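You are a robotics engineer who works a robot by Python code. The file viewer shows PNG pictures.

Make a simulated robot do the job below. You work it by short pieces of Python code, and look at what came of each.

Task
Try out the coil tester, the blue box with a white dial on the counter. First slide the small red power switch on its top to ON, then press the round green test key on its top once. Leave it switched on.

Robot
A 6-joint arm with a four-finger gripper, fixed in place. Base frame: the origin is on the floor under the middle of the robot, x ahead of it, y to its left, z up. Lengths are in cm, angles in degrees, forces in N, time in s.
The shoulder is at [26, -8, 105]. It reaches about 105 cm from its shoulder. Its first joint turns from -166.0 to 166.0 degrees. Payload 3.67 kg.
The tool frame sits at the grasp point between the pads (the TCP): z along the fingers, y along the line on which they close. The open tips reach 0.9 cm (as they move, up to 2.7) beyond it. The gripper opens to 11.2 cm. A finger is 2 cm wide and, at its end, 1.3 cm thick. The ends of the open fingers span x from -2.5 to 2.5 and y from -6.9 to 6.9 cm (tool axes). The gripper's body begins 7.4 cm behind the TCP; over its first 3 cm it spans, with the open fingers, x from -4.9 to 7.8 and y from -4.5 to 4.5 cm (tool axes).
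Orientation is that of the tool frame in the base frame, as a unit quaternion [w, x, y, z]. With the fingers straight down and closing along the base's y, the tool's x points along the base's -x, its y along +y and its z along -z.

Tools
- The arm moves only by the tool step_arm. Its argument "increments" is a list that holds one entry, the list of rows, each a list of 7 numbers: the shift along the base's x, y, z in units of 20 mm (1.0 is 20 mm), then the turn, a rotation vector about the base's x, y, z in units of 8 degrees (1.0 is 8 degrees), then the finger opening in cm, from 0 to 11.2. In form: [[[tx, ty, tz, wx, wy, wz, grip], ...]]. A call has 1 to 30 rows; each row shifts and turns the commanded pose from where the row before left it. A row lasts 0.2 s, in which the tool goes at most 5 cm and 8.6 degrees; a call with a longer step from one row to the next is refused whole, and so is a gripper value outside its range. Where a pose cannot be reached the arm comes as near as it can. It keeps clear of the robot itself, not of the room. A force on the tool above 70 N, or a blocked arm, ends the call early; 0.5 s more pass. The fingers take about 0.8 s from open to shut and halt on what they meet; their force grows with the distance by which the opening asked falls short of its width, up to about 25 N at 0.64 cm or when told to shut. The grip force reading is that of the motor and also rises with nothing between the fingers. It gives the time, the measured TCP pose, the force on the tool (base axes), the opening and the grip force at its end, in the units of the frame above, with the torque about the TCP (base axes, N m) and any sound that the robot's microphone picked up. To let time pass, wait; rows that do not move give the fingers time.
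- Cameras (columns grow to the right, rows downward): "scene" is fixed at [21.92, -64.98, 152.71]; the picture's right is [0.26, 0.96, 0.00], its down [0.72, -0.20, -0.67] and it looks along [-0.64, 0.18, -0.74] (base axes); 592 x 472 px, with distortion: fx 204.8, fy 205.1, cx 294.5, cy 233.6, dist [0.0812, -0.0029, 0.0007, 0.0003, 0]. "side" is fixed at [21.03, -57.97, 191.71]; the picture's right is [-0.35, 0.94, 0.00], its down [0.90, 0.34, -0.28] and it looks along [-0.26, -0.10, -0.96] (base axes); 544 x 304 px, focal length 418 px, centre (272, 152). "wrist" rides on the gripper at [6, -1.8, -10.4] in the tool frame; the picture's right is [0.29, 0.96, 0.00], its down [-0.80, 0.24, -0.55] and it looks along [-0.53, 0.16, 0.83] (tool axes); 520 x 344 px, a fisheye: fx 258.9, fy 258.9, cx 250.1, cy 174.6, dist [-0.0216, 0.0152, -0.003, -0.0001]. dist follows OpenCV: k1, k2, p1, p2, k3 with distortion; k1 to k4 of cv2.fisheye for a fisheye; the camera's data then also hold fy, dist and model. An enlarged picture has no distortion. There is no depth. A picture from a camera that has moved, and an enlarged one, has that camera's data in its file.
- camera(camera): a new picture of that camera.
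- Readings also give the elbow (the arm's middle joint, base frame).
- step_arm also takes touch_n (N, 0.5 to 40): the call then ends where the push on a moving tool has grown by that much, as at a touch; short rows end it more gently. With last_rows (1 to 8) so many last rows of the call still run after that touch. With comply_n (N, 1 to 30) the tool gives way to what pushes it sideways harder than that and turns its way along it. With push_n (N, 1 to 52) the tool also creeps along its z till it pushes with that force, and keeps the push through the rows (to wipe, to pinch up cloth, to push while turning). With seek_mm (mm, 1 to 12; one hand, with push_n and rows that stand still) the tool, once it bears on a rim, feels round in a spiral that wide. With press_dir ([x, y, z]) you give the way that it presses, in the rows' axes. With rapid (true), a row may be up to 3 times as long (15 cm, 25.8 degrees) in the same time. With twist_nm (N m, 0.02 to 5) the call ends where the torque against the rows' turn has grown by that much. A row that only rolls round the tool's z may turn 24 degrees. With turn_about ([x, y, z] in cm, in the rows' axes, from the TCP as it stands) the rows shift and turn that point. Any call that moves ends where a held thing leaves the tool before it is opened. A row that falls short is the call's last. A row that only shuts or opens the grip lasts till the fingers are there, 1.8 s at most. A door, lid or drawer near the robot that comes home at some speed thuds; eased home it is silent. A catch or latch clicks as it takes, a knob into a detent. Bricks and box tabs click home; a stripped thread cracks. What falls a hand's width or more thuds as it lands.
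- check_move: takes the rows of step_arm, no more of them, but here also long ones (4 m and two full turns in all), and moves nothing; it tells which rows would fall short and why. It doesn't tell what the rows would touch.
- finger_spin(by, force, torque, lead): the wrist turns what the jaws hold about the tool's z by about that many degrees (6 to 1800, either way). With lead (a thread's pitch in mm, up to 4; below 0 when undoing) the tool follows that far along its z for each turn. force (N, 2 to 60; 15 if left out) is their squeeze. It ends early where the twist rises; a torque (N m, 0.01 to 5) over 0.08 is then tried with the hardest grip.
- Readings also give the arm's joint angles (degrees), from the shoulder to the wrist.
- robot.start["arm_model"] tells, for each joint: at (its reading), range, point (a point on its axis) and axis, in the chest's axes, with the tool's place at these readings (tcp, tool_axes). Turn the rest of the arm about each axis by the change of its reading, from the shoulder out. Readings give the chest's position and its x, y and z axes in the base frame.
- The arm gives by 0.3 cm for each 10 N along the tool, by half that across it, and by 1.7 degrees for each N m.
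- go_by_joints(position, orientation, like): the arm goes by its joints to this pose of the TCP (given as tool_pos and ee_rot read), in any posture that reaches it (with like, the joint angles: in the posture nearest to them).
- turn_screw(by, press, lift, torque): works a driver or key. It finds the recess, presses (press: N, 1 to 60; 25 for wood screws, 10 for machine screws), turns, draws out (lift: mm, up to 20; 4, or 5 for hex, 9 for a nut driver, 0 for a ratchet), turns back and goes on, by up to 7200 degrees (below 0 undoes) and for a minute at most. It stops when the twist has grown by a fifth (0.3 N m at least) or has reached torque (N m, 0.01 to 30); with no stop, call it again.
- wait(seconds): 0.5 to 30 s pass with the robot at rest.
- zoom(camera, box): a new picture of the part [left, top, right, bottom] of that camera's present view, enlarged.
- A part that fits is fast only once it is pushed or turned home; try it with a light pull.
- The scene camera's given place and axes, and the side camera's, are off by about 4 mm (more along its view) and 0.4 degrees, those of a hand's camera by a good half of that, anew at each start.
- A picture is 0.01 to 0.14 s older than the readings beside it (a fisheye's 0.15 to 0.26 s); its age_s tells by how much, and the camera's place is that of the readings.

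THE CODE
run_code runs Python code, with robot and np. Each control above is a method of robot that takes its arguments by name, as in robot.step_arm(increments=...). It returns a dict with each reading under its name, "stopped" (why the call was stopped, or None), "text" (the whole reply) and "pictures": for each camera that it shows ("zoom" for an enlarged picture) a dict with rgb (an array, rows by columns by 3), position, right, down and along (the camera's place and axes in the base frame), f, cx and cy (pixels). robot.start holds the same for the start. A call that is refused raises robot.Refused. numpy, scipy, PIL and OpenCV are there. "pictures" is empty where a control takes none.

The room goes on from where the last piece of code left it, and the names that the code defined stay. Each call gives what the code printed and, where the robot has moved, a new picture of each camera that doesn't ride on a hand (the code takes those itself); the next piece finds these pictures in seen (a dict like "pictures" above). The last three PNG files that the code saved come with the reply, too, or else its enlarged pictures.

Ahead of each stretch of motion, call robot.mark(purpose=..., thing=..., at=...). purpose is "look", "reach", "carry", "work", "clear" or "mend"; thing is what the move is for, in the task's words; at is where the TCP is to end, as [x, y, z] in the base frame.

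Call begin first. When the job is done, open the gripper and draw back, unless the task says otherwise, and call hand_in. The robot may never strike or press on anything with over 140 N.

Request:
begin()

```text
The code runs in /workdir/runs/start0.
time: 0.0
tool_pos: [-8.36, -41.89, 129.83]
ee_rot: [0.0, 0.0, 1.0, 0.0]
wrist_force: [-0.9, 1.0, -0.7]
moment: [0.0, -0.01, 0.02]
gripper_width: 11.19
finger_force: 0.2
joint angles: [127.4, 9.0, 0.0, 76.0, 0.0, 95.0, -127.4]
elbow: [19.58, -16.31, 146.33]
chest position: [26.18, -0.13, 104.89]
chest axes: [[1.0, 0.0, -0.0007], [0.0, 1.0, 0.0012], [0.0007, -0.0012, 1.0]]
at 0 s; pictures: scene, side
```

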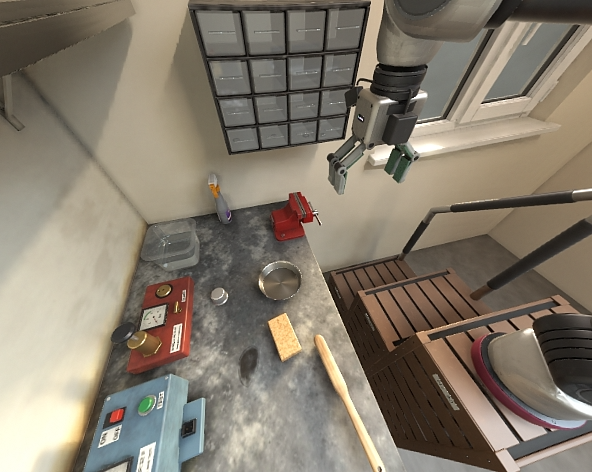

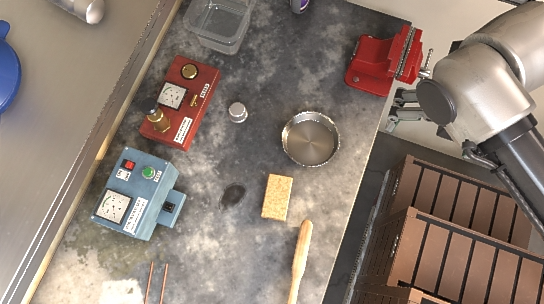

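```python
from PIL import Image
print(robot.start.keys())
print(robot.start['arm_model'])
for k,v in robot.start['pictures'].items():
    print(k,{a:b for a,b in v.items() if a!='rgb'})
z1=robot.zoom(camera='side',box=[85,140,195,250])
z2=robot.zoom(camera='scene',box=[80,362,210,472])
for n,z in (('z1',z1),('z2',z2)):
    p=z['pictures']['zoom']; print(p['rgb'].shape,{a:b for a,b in p.items() if a!='rgb'})
    Image.fromarray(p['rgb']).save(n+'.png')
w=robot.camera(camera='wrist'); p=w['pictures']['wrist']; Image.fromarray(p['rgb']).save('w.png');print({a:b for a,b in p.items() if a!='rgb'})
```

```text
dict_keys(['stopped', 'text', 'time', 'tool_pos', 'ee_rot', 'wrist_force', 'moment', 'gripper_width', 'finger_force', 'joint angles', 'elbow', 'chest position', 'chest axes', 'pictures', 'arm_model'])
{'at': [127.37, 8.99, 0.0, 76.0, 0.0, 95.0, -127.37], 'range': [[-164.0, 164.0], [-84.0, 118.0], [0.0, 0.0], [2.0, 147.0], [-164.0, 164.0], [-115.0, 115.0], [-172.0, 172.0]], 'point': [[-0.06, -7.89, -14.9], [-0.08, -7.87, 0.1], [-1.29, -9.44, 12.67], [-6.53, -16.23, 41.36], [-13.59, -25.47, 46.41], [-34.53, -41.53, 48.65], [-34.53, -41.54, 41.65]], 'axis': [[0.0007, -0.0012, -1.0], [0.7948, -0.6069, 0.0013], [0.0, 0.0, 0.0], [0.7948, -0.6069, 0.0013], [-0.6047, -0.7916, 0.0879], [0.7948, -0.6069, 0.0014], [0.0006, -0.0014, -1.0]], 'slides': [False, False, False, False, False, False, False], 'tcp': [-34.52, -41.56, 25.0], 'tool_axes': [[-1.0, -0.0001, -0.0006], [-0.0001, 1.0, -0.0014], [0.0006, -0.0014, -1.0]]}
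scene {'position': array([ 21.92, -64.98, 152.71]), 'right': array([0.2649, 0.9643, 0.    ]), 'down': array([ 0.7175, -0.1971, -0.668 ]), 'along': array([-0.6442,  0.177 , -0.7441]), 'f': 204.8, 'cx': 294.5, 'cy': 233.6, 'fy': 205.1, 'dist': array([ 0.0812, -0.0029,  0.0007,  0.0003,  0.    ]), 'model': 'radial', 'age_s': 0.105}
wrist {'position': array([-14.32, -43.74, 139.93]), 'right': array([-2.880e-01,  9.577e-01,  8.000e-04]), 'down': array([0.7965, 0.2391, 0.5554]), 'along': array([ 0.5317,  0.1606, -0.8316]), 'f': 258.9, 'cx': 250.1, 'cy': 174.6, 'fy': 258.9, 'dist': array([-0.0216,  0.0152, -0.003 , -0.0001]), 'model': 'fisheye', 'age_s': 0.194}
side {'position': array([ 21.03, -57.97, 191.71]), 'right': array([-0.3501,  0.9367,  0.    ]), 'down': array([ 0.8992,  0.3361, -0.28  ]), 'along': array([-0.2623, -0.098 , -0.96  ]), 'f': 417.6, 'cx': 272.0, 'cy': 152.0, 'age_s': 0.076}
(304, 544, 3) {'position': array([ 21.03, -57.97, 191.71]), 'right': array([-0.3501,  0.9367,  0.    ]), 'down': array([ 0.8992,  0.3361, -0.28  ]), 'along': array([-0.2623, -0.098 , -0.96  ]), 'f': 1154.1, 'cx': 636.8, 'cy': 33.2, 'age_s': 0.076}
(476, 592, 3) {'position': array([ 21.92, -64.98, 152.71]), 'right': array([0.2649, 0.9643, 0.    ]), 'down': array([ 0.7175, -0.1971, -0.668 ]), 'along': array([-0.6442,  0.177 , -0.7441]), 'f': 978.2, 'cx': 947.3, 'cy': -558.0, 'age_s': 0.105}
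{'position': array([-14.32, -43.74, 139.93]), 'right': array([-2.880e-01,  9.577e-01,  8.000e-04]), 'down': array([0.7965, 0.2391, 0.5554]), 'along': array([ 0.5317,  0.1606, -0.8316]), 'f': 258.9, 'cx': 250.1, 'cy': 174.6, 'fy': 258.9, 'dist': array([-0.0216,  0.0152, -0.003 , -0.0001]), 'model': 'fisheye', 'age_s': 0.194}
at 0 s; pictures: z1.png, z2.png, w.png
```

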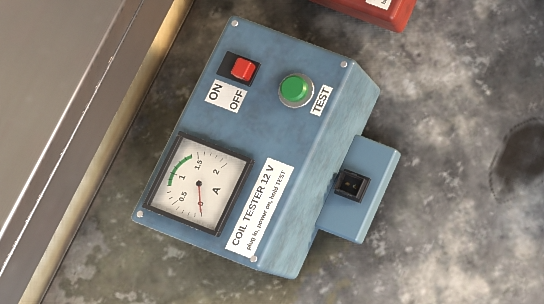

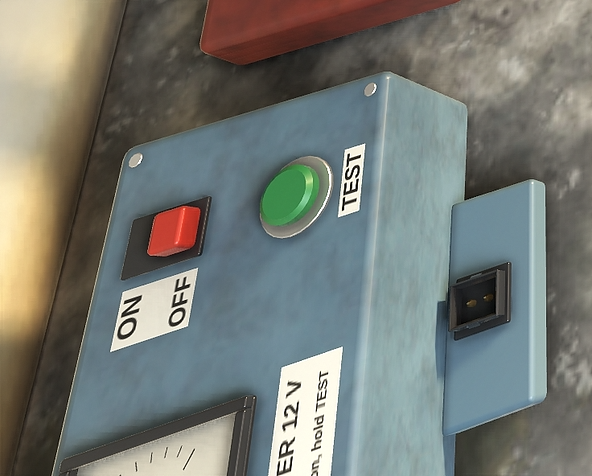

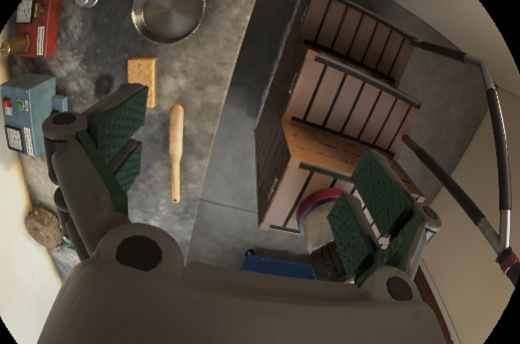

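```python
za=robot.zoom(camera='side',box=[106,144,178,196])['pictures']['zoom']
zb=robot.zoom(camera='scene',box=[90,370,190,450])['pictures']['zoom']
for n,p in (('za',za),('zb',zb)):
    print(p['rgb'].shape,{a:b for a,b in p.items() if a!='rgb'})
    im=Image.fromarray(p['rgb']); im.resize((im.width*2,im.height*2),Image.LANCZOS).save(n+'.png')
zg=robot.zoom(camera='scene',box=[310,70,440,205])['pictures']['zoom']
im=Image.fromarray(zg['rgb']); im.resize((im.width*2,im.height*2),Image.LANCZOS).save('zg.png')
```

```text
(304, 544, 3) {'position': array([ 21.03, -57.97, 191.71]), 'right': array([-0.3501,  0.9367,  0.    ]), 'down': array([ 0.8992,  0.3361, -0.28  ]), 'along': array([-0.2623, -0.098 , -0.96  ]), 'f': 2441.5, 'cx': 1032.0, 'cy': 46.8, 'age_s': 0.076}
(476, 592, 3) {'position': array([ 21.92, -64.98, 152.71]), 'right': array([0.2649, 0.9643, 0.    ]), 'down': array([ 0.7175, -0.1971, -0.668 ]), 'along': array([-0.6442,  0.177 , -0.7441]), 'f': 1325.3, 'cx': 1211.4, 'cy': -805.1, 'age_s': 0.105}
at 0 s; pictures: za.png, zb.png, zg.png
```

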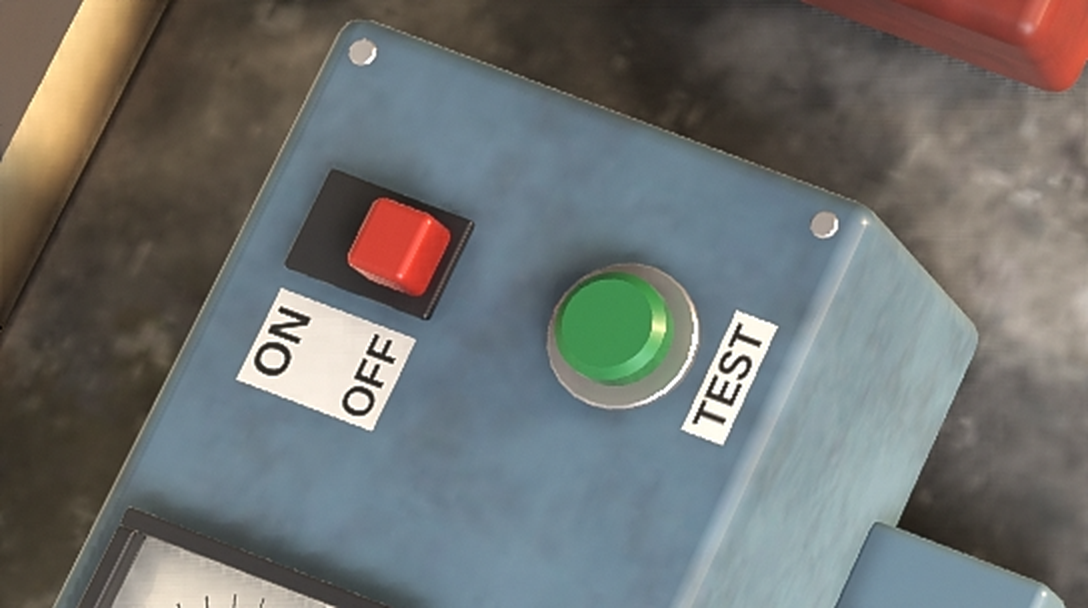

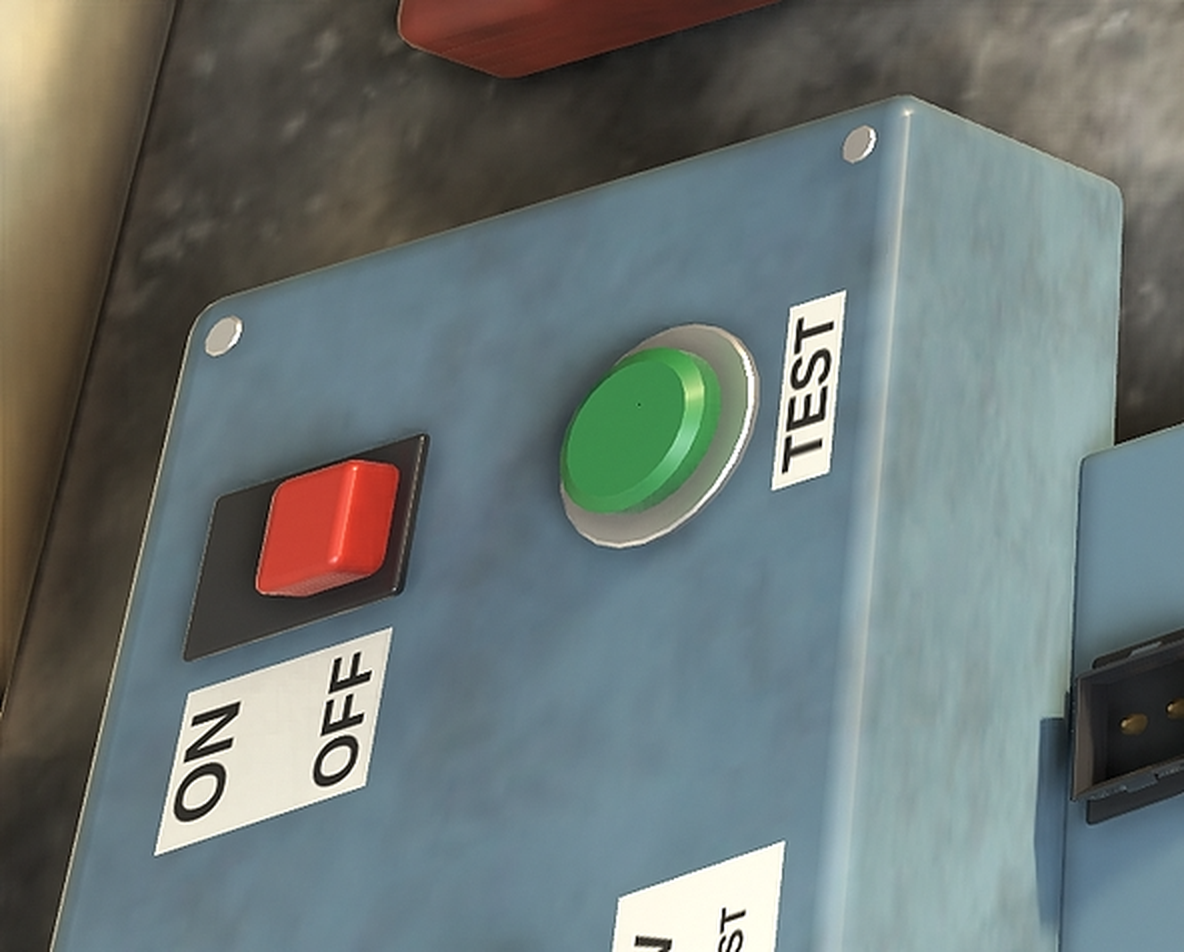

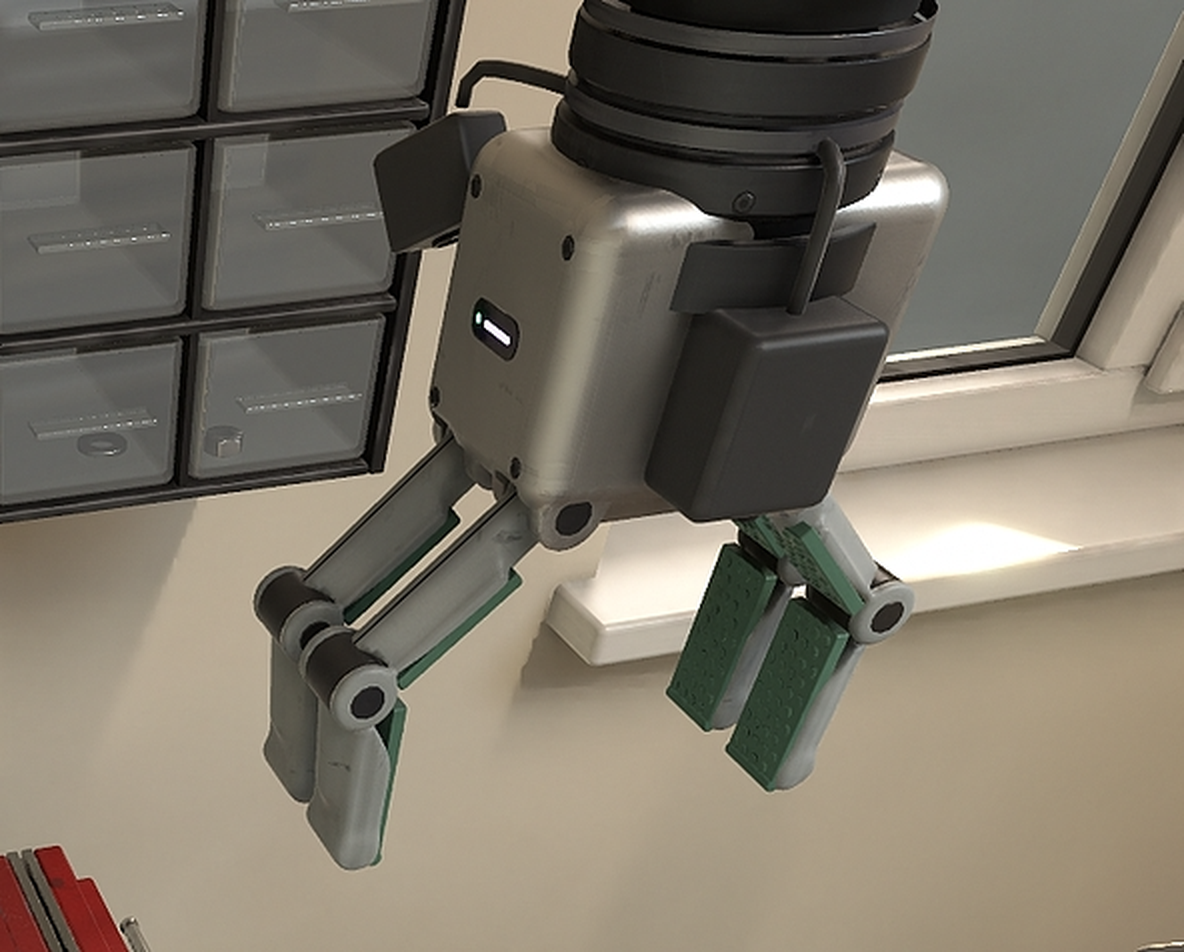

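```python
def ray(p,u,v):
    d=p['along']+p['right']*(u-p['cx'])/p['f']+p['down']*(v-p['cy'])/p.get('fy',p['f'])
    return np.array(p['position'],float),d/np.linalg.norm(d)
def tri(rs):
    A=np.zeros((3,3));b=np.zeros(3)
    for o,d in rs:
        M=np.eye(3)-np.outer(d,d);A+=M;b+=M@o
    x=np.linalg.solve(A,b)
    return x,[float(np.linalg.norm(np.cross(x-o,d)).round(2)) for o,d in rs]
def onz(r,z):
    o,d=r;return o+d*(z-o[2])/d[2]
pts={'screw1':((362,52),(223,336)),'screw2':((824,224),(859,144)),
'lab1':((283,289),(189,692)),'lab2':((415,339),(392,628)),'lab3':((373,431),(365,786)),'lab4':((236,379),(155,855)),
't1':((738,311),(791,307)),'t2':((778,327),(846,291)),'t3':((723,445),(829,473)),'t4':((682,429),(772,490)),
'pl1':((332,169),(217,498)),'pl2':((473,221),(427,434)),'pl3':((428,319),(400,591)),'pl4':((286,265),(184,660)),
'green':((606,323),(626,428)),
'r1':((380,199),(276,485)),'r2':((431,216),(355,462)),'r3':((401,277),(336,563)),'r4':((349,259),(257,589))}
P={}
for k,(a,b) in pts.items():
    x,e=tri([ray(za,a[0]/2,a[1]/2),ray(zb,b[0]/2,b[1]/2)]);P[k]=x;print(k,x.round(2),e)
```

```text
screw1 [   5.88 -101.6    93.88] [0.04, 0.04]
screw2 [  5.9  -90.85  94.14] [0.1, 0.1]
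lab1 [  11.04 -101.02   93.59] [0.03, 0.03]
lab2 [ 10.99 -98.14  93.2 ] [0.05, 0.05]
lab3 [ 13.06 -98.13  93.15] [0.03, 0.03]
lab4 [  13.06 -101.29   93.09] [0.03, 0.03]
t1 [  8.18 -91.82  93.97] [0.09, 0.09]
t2 [  8.2  -90.89  93.98] [0.1, 0.1]
t3 [ 10.78 -91.13  93.36] [0.09, 0.09]
t4 [ 10.77 -92.06  93.37] [0.09, 0.09]
pl1 [   8.4  -101.04   93.94] [0.04, 0.04]
pl2 [  8.32 -97.98  93.5 ] [0.06, 0.06]
pl3 [ 10.54 -97.95  93.5 ] [0.05, 0.05]
pl4 [  10.58 -101.14   93.7 ] [0.02, 0.02]
green [  9.47 -93.94  94.85] [0.08, 0.08]
r1 [  8.84 -99.14  95.55] [0.03, 0.03]
r2 [  8.74 -98.23  95.01] [0.03, 0.03]
r3 [ 10.1  -98.32  94.84] [0.03, 0.03]
r4 [ 10.15 -99.41  95.01] [0.02, 0.02]
at 0 s; pictures: none, as the robot has not moved
```

```python
zw=robot.zoom(camera='wrist',box=[0,70,80,165])['pictures']['zoom']
print(zw['rgb'].shape,{a:b for a,b in zw.items() if a!='rgb'})
def sv(p,n,s=2):
    im=Image.fromarray(p['rgb']); im.resize((im.width*s,im.height*s),Image.LANCZOS).save(n+'.png')
sv(zw,'zw')
zw2=robot.zoom(camera='wrist',box=[0,85,50,125])['pictures']['zoom'];sv(zw2,'zw2')
print({a:b for a,b in zw2.items() if a!='rgb'})
sv(robot.camera(camera='scene')['pictures']['scene'],'sc')
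```

```text
(520, 520, 3) {'position': array([-14.32, -43.74, 139.93]), 'right': array([-2.880e-01,  9.577e-01,  8.000e-04]), 'down': array([0.7965, 0.2391, 0.5554]), 'along': array([ 0.5317,  0.1606, -0.8316]), 'f': 607.3, 'cx': 992.8, 'cy': 480.8, 'age_s': 0.194}
{'position': array([-14.32, -43.74, 139.93]), 'right': array([-2.880e-01,  9.577e-01,  8.000e-04]), 'down': array([0.7965, 0.2391, 0.5554]), 'along': array([ 0.5317,  0.1606, -0.8316]), 'f': 890.9, 'cx': 1415.6, 'cy': 624.5, 'age_s': 0.194}
at 0 s; pictures: zw.png, zw2.png, sc.png
```

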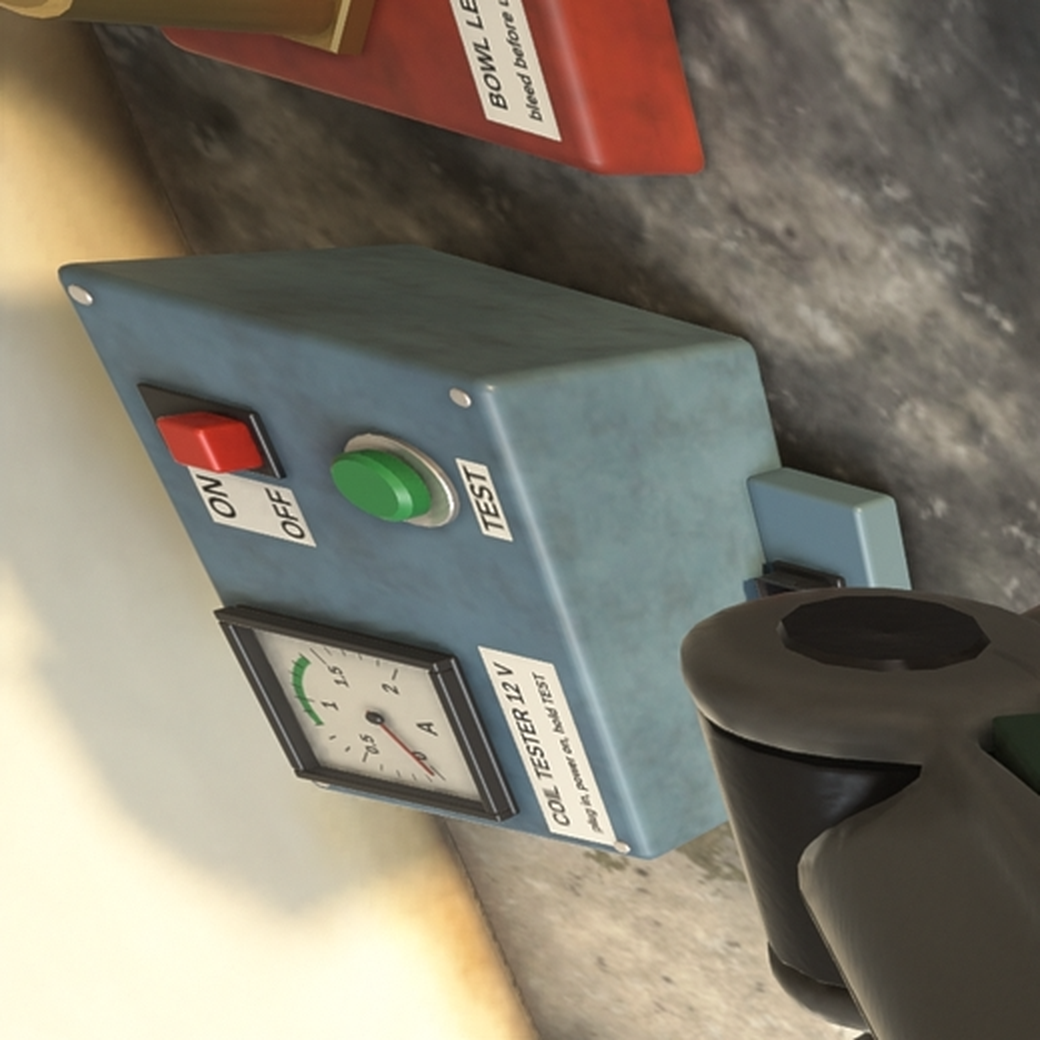

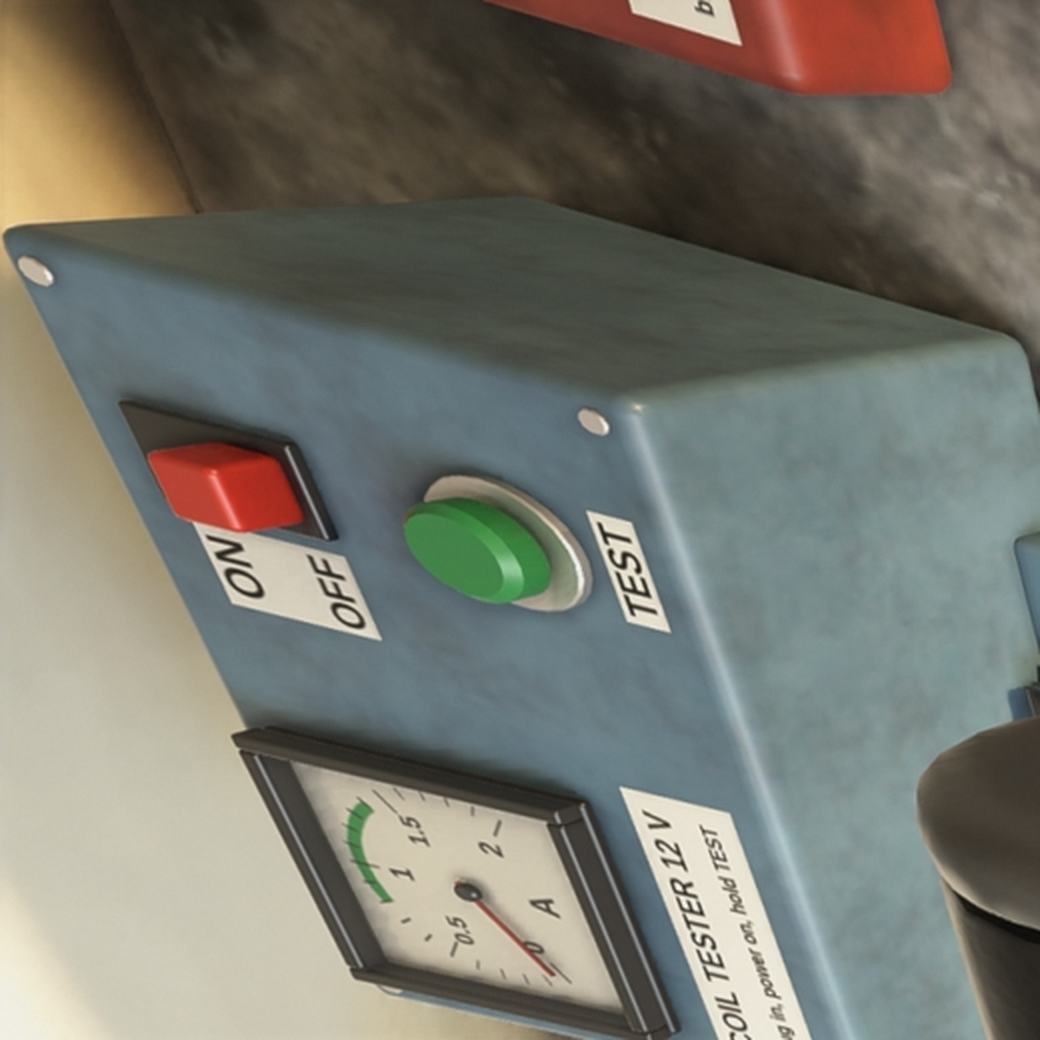

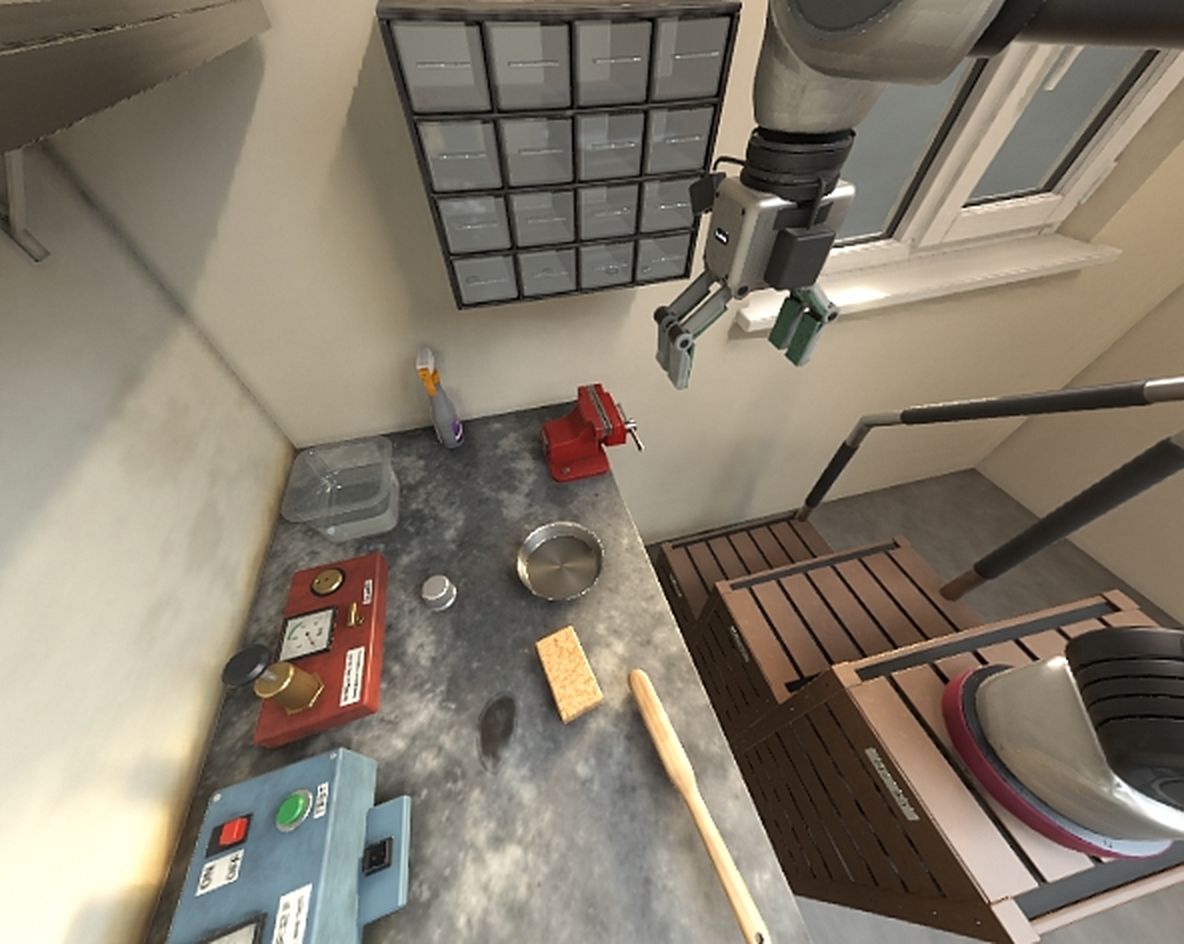

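```python
wp={'screw1':(35,270),'screw2':(593,421),'lab2':(345,556),'lab3':(382,640),'lab4':(232,603),'t1':(586,510),'t2':(631,520),'t3':(671,633),'t4':(626,622),'pl1':(120,402),'pl2':(292,443),'pl3':(334,540),'green':(455,552),'r1':(150,455),'r2':(212,470),'r3':(238,529),'r4':(176,514)}
for k,c in wp.items():
    a,b=pts[k]
    x,e=tri([ray(za,a[0]/2,a[1]/2),ray(zb,b[0]/2,b[1]/2),ray(zw2,c[0]/2,c[1]/2)]);P[k]=x;print(k,x.round(2),e)
import cv2
def rayd(p,u,v):
    K=np.array([[p['f'],0,p['cx']],[0,p.get('fy',p['f']),p['cy']],[0,0,1.]])
    if 'dist' not in p: return ray(p,u,v)
    q=np.array([[[u,v]]],float)
    n=(cv2.fisheye.undistortPoints(q,K,np.array(p['dist'])) if p['model']=='fisheye' else cv2.undistortPoints(q,K,np.array(p['dist'])))[0,0]
    d=p['along']+p['right']*n[0]+p['down']*n[1];return np.array(p['position'],float),d/np.linalg.norm(d)
sc=robot.start['pictures']['scene'];sd=robot.start['pictures']['side']
sv(sd,'sd',2)
zs=robot.zoom(camera='scene',box=[0,0,190,150])['pictures']['zoom'];sv(zs,'zs')
for z in (130,140,145,150,155,160):
    print(z,[onz(rayd(sd,*q),z).round(1) for q in ((178,0),(20,304))],[onz(rayd(sc,*q),z).round(1) for q in ((135,13),(0,75))])
```

```text
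screw1 [   6.47 -100.26   96.35] [0.29, 0.19, 0.14]
screw2 [  6.45 -89.92  96.4 ] [0.27, 0.13, 0.17]
lab2 [ 11.5  -96.59  96.33] [0.31, 0.2, 0.15]
lab3 [ 13.48 -96.54  96.38] [0.3, 0.2, 0.14]
lab4 [ 13.49 -99.55  96.37] [0.32, 0.23, 0.14]
t1 [  8.69 -90.79  96.39] [0.26, 0.13, 0.16]
t2 [  8.68 -89.93  96.33] [0.25, 0.14, 0.14]
t3 [ 11.29 -89.88  96.41] [0.28, 0.15, 0.17]
t4 [ 11.28 -90.77  96.45] [0.29, 0.16, 0.16]
pl1 [  8.94 -99.63  96.55] [0.3, 0.18, 0.16]
pl2 [  8.91 -96.53  96.42] [0.31, 0.19, 0.16]
pl3 [ 11.05 -96.47  96.5 ] [0.3, 0.19, 0.15]
green [  9.98 -92.73  97.53] [0.28, 0.16, 0.15]
r1 [  9.32 -97.91  97.85] [0.28, 0.14, 0.18]
r2 [  9.31 -96.79  97.82] [0.32, 0.17, 0.18]
r3 [ 10.63 -96.81  97.81] [0.3, 0.2, 0.14]
r4 [ 10.65 -97.95  97.82] [0.29, 0.2, 0.13]
130 [array([-15.7, -89. , 130. ]), array([ 37.1, -89.4, 130. ])] [array([-340.9, -138.5,  130. ]), array([ -90.6, -134.1,  130. ])]
140 [array([ -9.8, -84. , 140. ]), array([ 34.5, -84.3, 140. ])] [array([-181.1, -106.1,  140. ]), array([ -41.1, -103.7,  140. ])]
145 [array([ -6.8, -81.4, 145. ]), array([ 33.2, -81.8, 145. ])] [array([-101.3,  -89.9,  145. ]), array([-16.3, -88.5, 145. ])]
150 [array([ -3.8, -78.9, 150. ]), array([ 31.9, -79.2, 150. ])] [array([-21.4, -73.7, 150. ]), array([  8.5, -73.2, 150. ])]
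155 [array([ -0.8, -76.4, 155. ]), array([ 30.6, -76.7, 155. ])] [array([ 58.5, -57.6, 155. ]), array([ 33.3, -58. , 155. ])]
160 [array([  2.2, -73.9, 160. ]), array([ 29.3, -74.1, 160. ])] [array([138.4, -41.4, 160. ]), array([ 58.1, -42.8, 160. ])]
at 0 s; pictures: sd.png, zs.png
```

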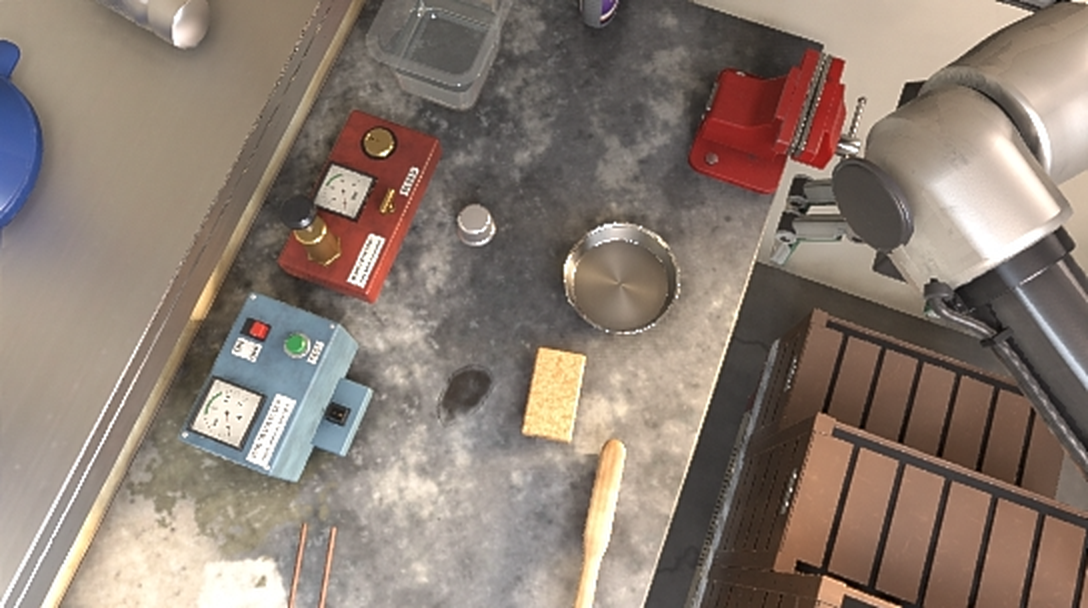

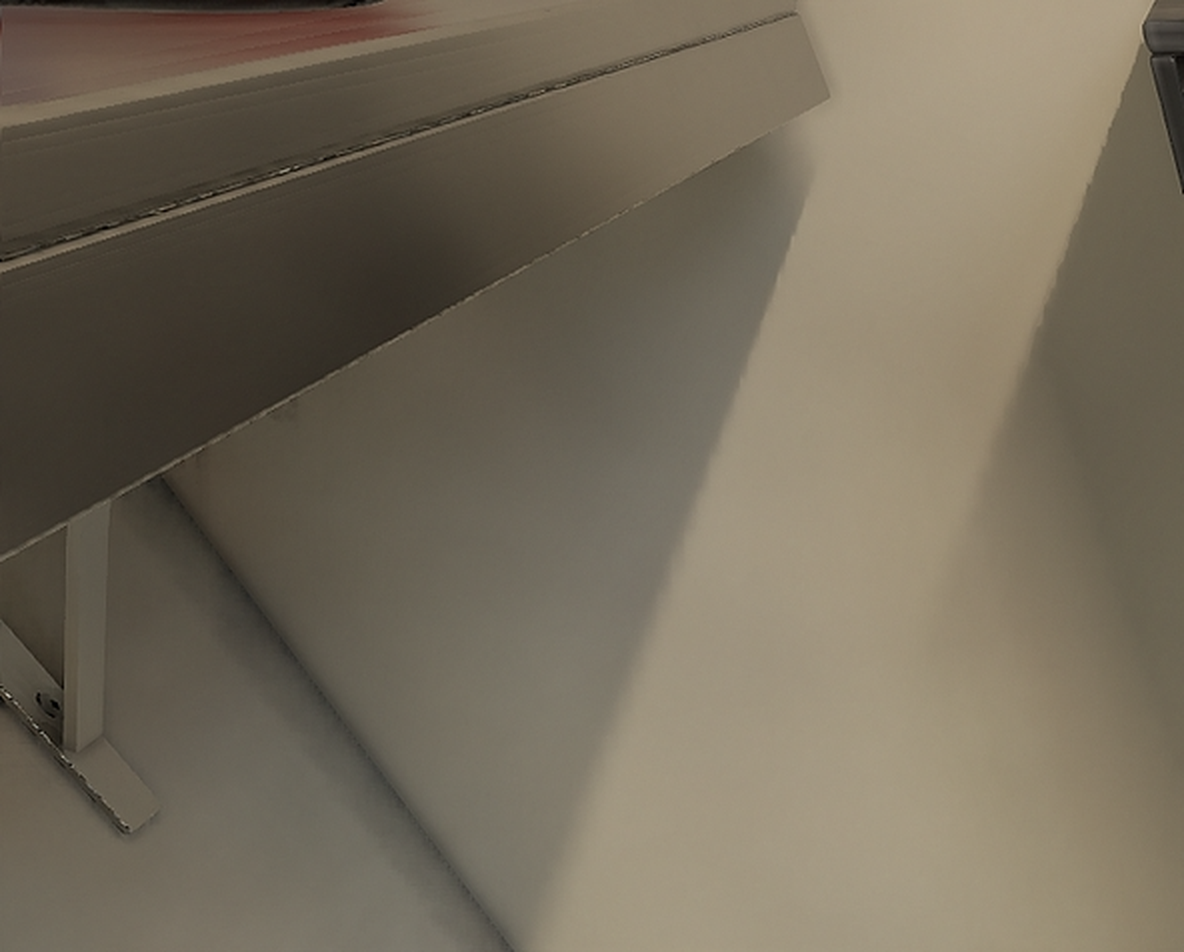

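```python
from scipy.spatial.transform import Rotation as Rot
def rows_to(dp,drot,n,g0,g1=None,ease=True,gfrac=0.6):
    if g1 is None:g1=g0
    t=np.linspace(0,1,n+1); s=(1-np.cos(np.pi*t))/2 if ease else t
    out=[]
    for i in range(n):
        ds=s[i+1]-s[i]
        g=g0+(g1-g0)*min(1,t[i+1]/gfrac)
        out.append([*(np.array(dp)*ds/2),*(np.array(drot)*ds/8),float(g)])
    return [[[float(a) for a in r] for r in out]]
p0=np.array(robot.start['tool_pos']);hover=np.array([11.47,-91.8,104.0])
R1=rows_to(hover-p0,[-40,0,0],20,11.2,0)
print(max(np.linalg.norm(r[:3])*2 for r in R1[0]))
print(robot.check_move(increments=[R1[0]+[[0,-1.2,-2.1,0,0,0,0],[0,-1.5,0,0,0,0,0]]])['text'])
print(onz(ray(za,127/2,510/2),97))
```

```text
4.661265328020119
every row is in reach
[  16.53053771 -100.41301227   97.        ]
at 0 s; pictures: scene, side
```

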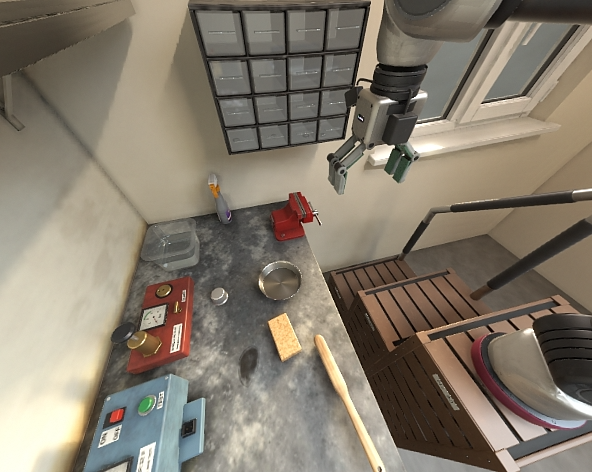

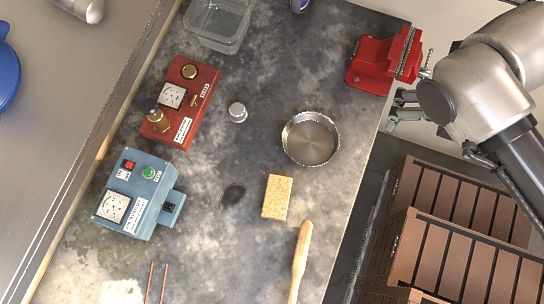

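```python
robot.mark(purpose='reach',thing='red power switch',at=hover.tolist())
r=robot.step_arm(increments=R1);print(r['text'])
w1=robot.camera(camera='wrist')['pictures']['wrist'];sv(w1,'w1')
s1=robot.zoom(camera='scene',box=[90,370,190,450])['pictures']['zoom'];sv(s1,'s1')
d1=robot.zoom(camera='side',box=[106,144,178,196])['pictures']['zoom'];sv(d1,'d1')
```

```text
time: 5.2
tool_pos: [11.39, -91.69, 104.09]
ee_rot: [0.0, 0.0, 0.94, -0.341]
wrist_force: [0.5, 0.0, -0.3]
moment: [0.06, -0.05, 0.04]
gripper_width: 0.0
finger_force: 20.5
joint angles: [96.5, 45.2, 0.0, 64.2, 8.0, 31.0, -102.0]
elbow: [22.03, -40.6, 132.11]
joints allow a turn about the tool's z of: [270.0, -70.0]
chest position: [26.12, -0.22, 104.93]
chest axes: [[1.0, 0.0, -0.0009], [0.0, 1.0, 0.0023], [0.0009, -0.0023, 1.0]]
at 5 s; pictures: scene, side, w1.png, s1.png, d1.png
```

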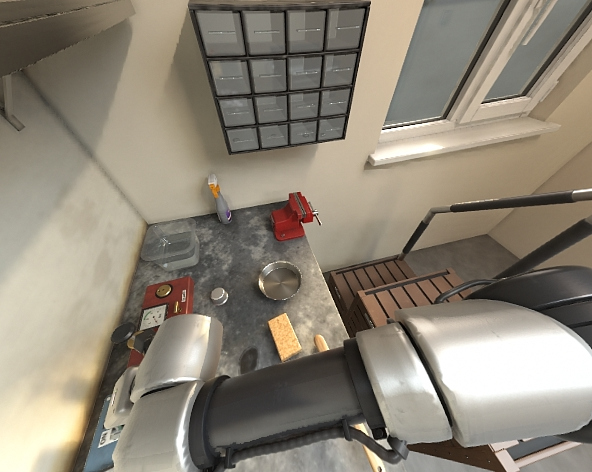

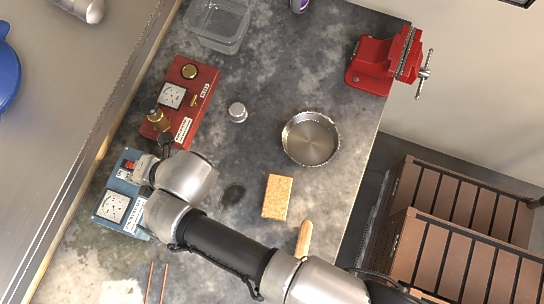

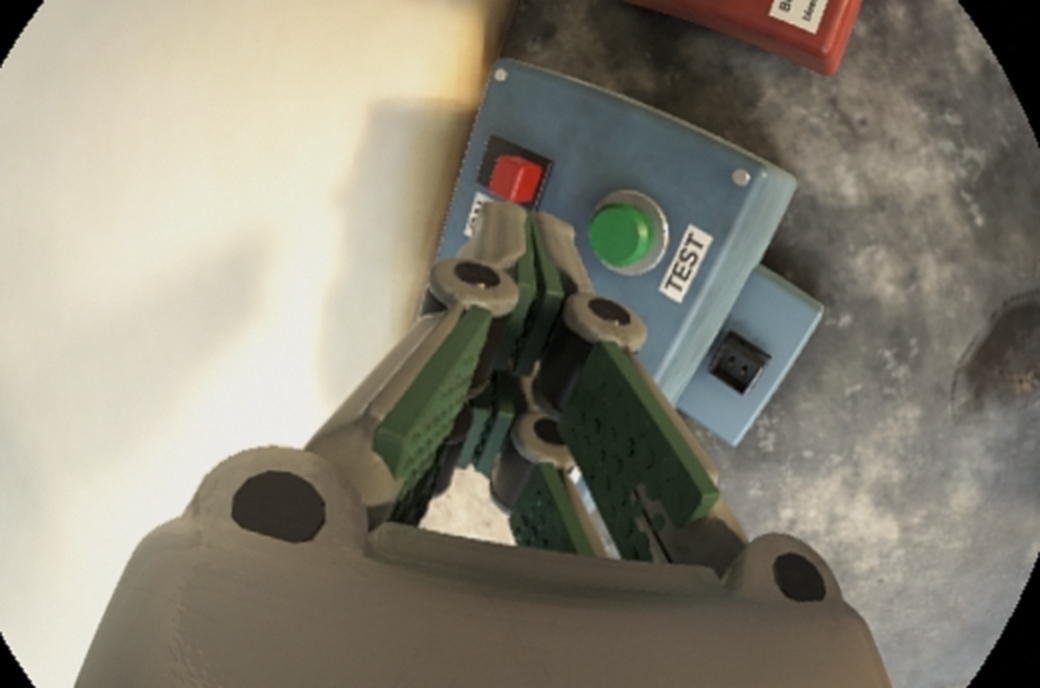

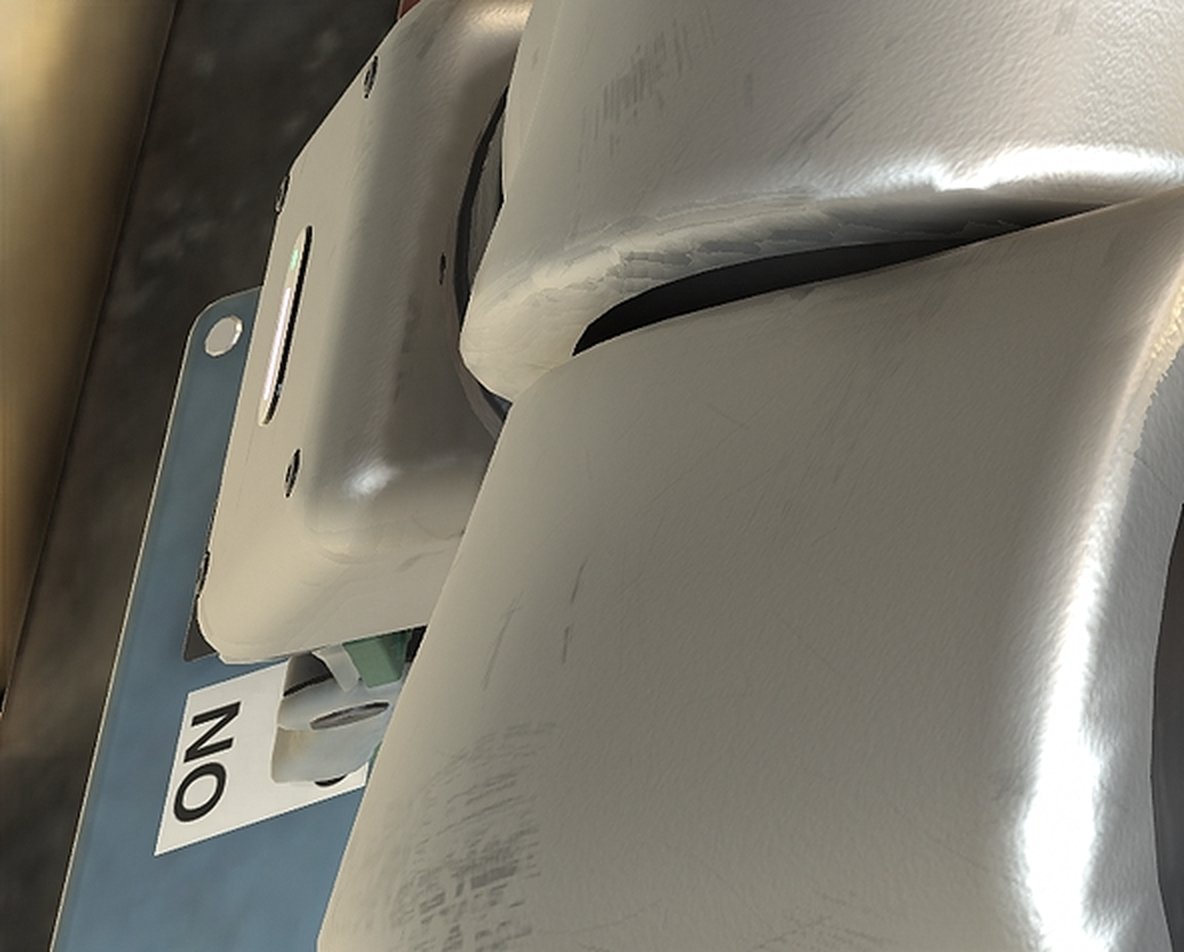

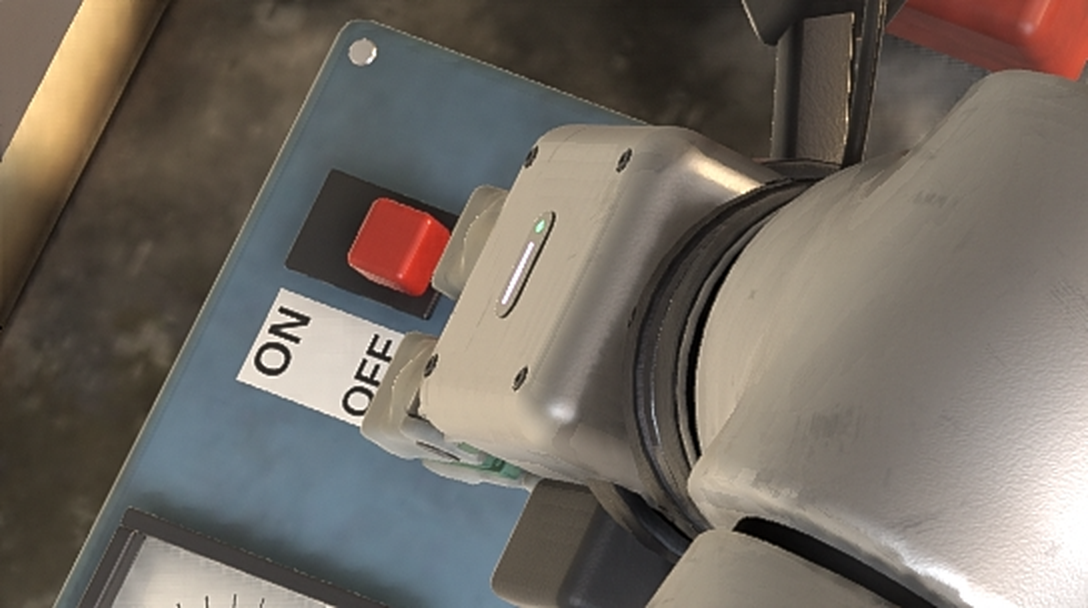

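```python
w2=robot.zoom(camera='wrist',box=[225,20,385,160])['pictures']['zoom'];sv(w2,'w2')
w3=robot.zoom(camera='wrist',box=[222,62,312,152])['pictures']['zoom'];sv(w3,'w3')
for p in (w2,w3):print({a:b for a,b in p.items() if a!='rgb'})
```

```text
{'position': array([  5.38, -86.34, 113.02]), 'right': array([-0.2905,  0.7338, -0.6141]), 'down': array([0.797 , 0.5407, 0.2691]), 'along': array([ 0.5295, -0.4113, -0.7419]), 'f': 660.3, 'cx': 73.6, 'cy': 534.2, 'age_s': 0.21}
{'position': array([  5.38, -86.34, 113.02]), 'right': array([-0.2905,  0.7338, -0.6141]), 'down': array([0.797 , 0.5407, 0.2691]), 'along': array([ 0.5295, -0.4113, -0.7419]), 'f': 1335.2, 'cx': 162.9, 'cy': 636.6, 'age_s': 0.21}
at 5 s; pictures: w2.png, w3.png
```

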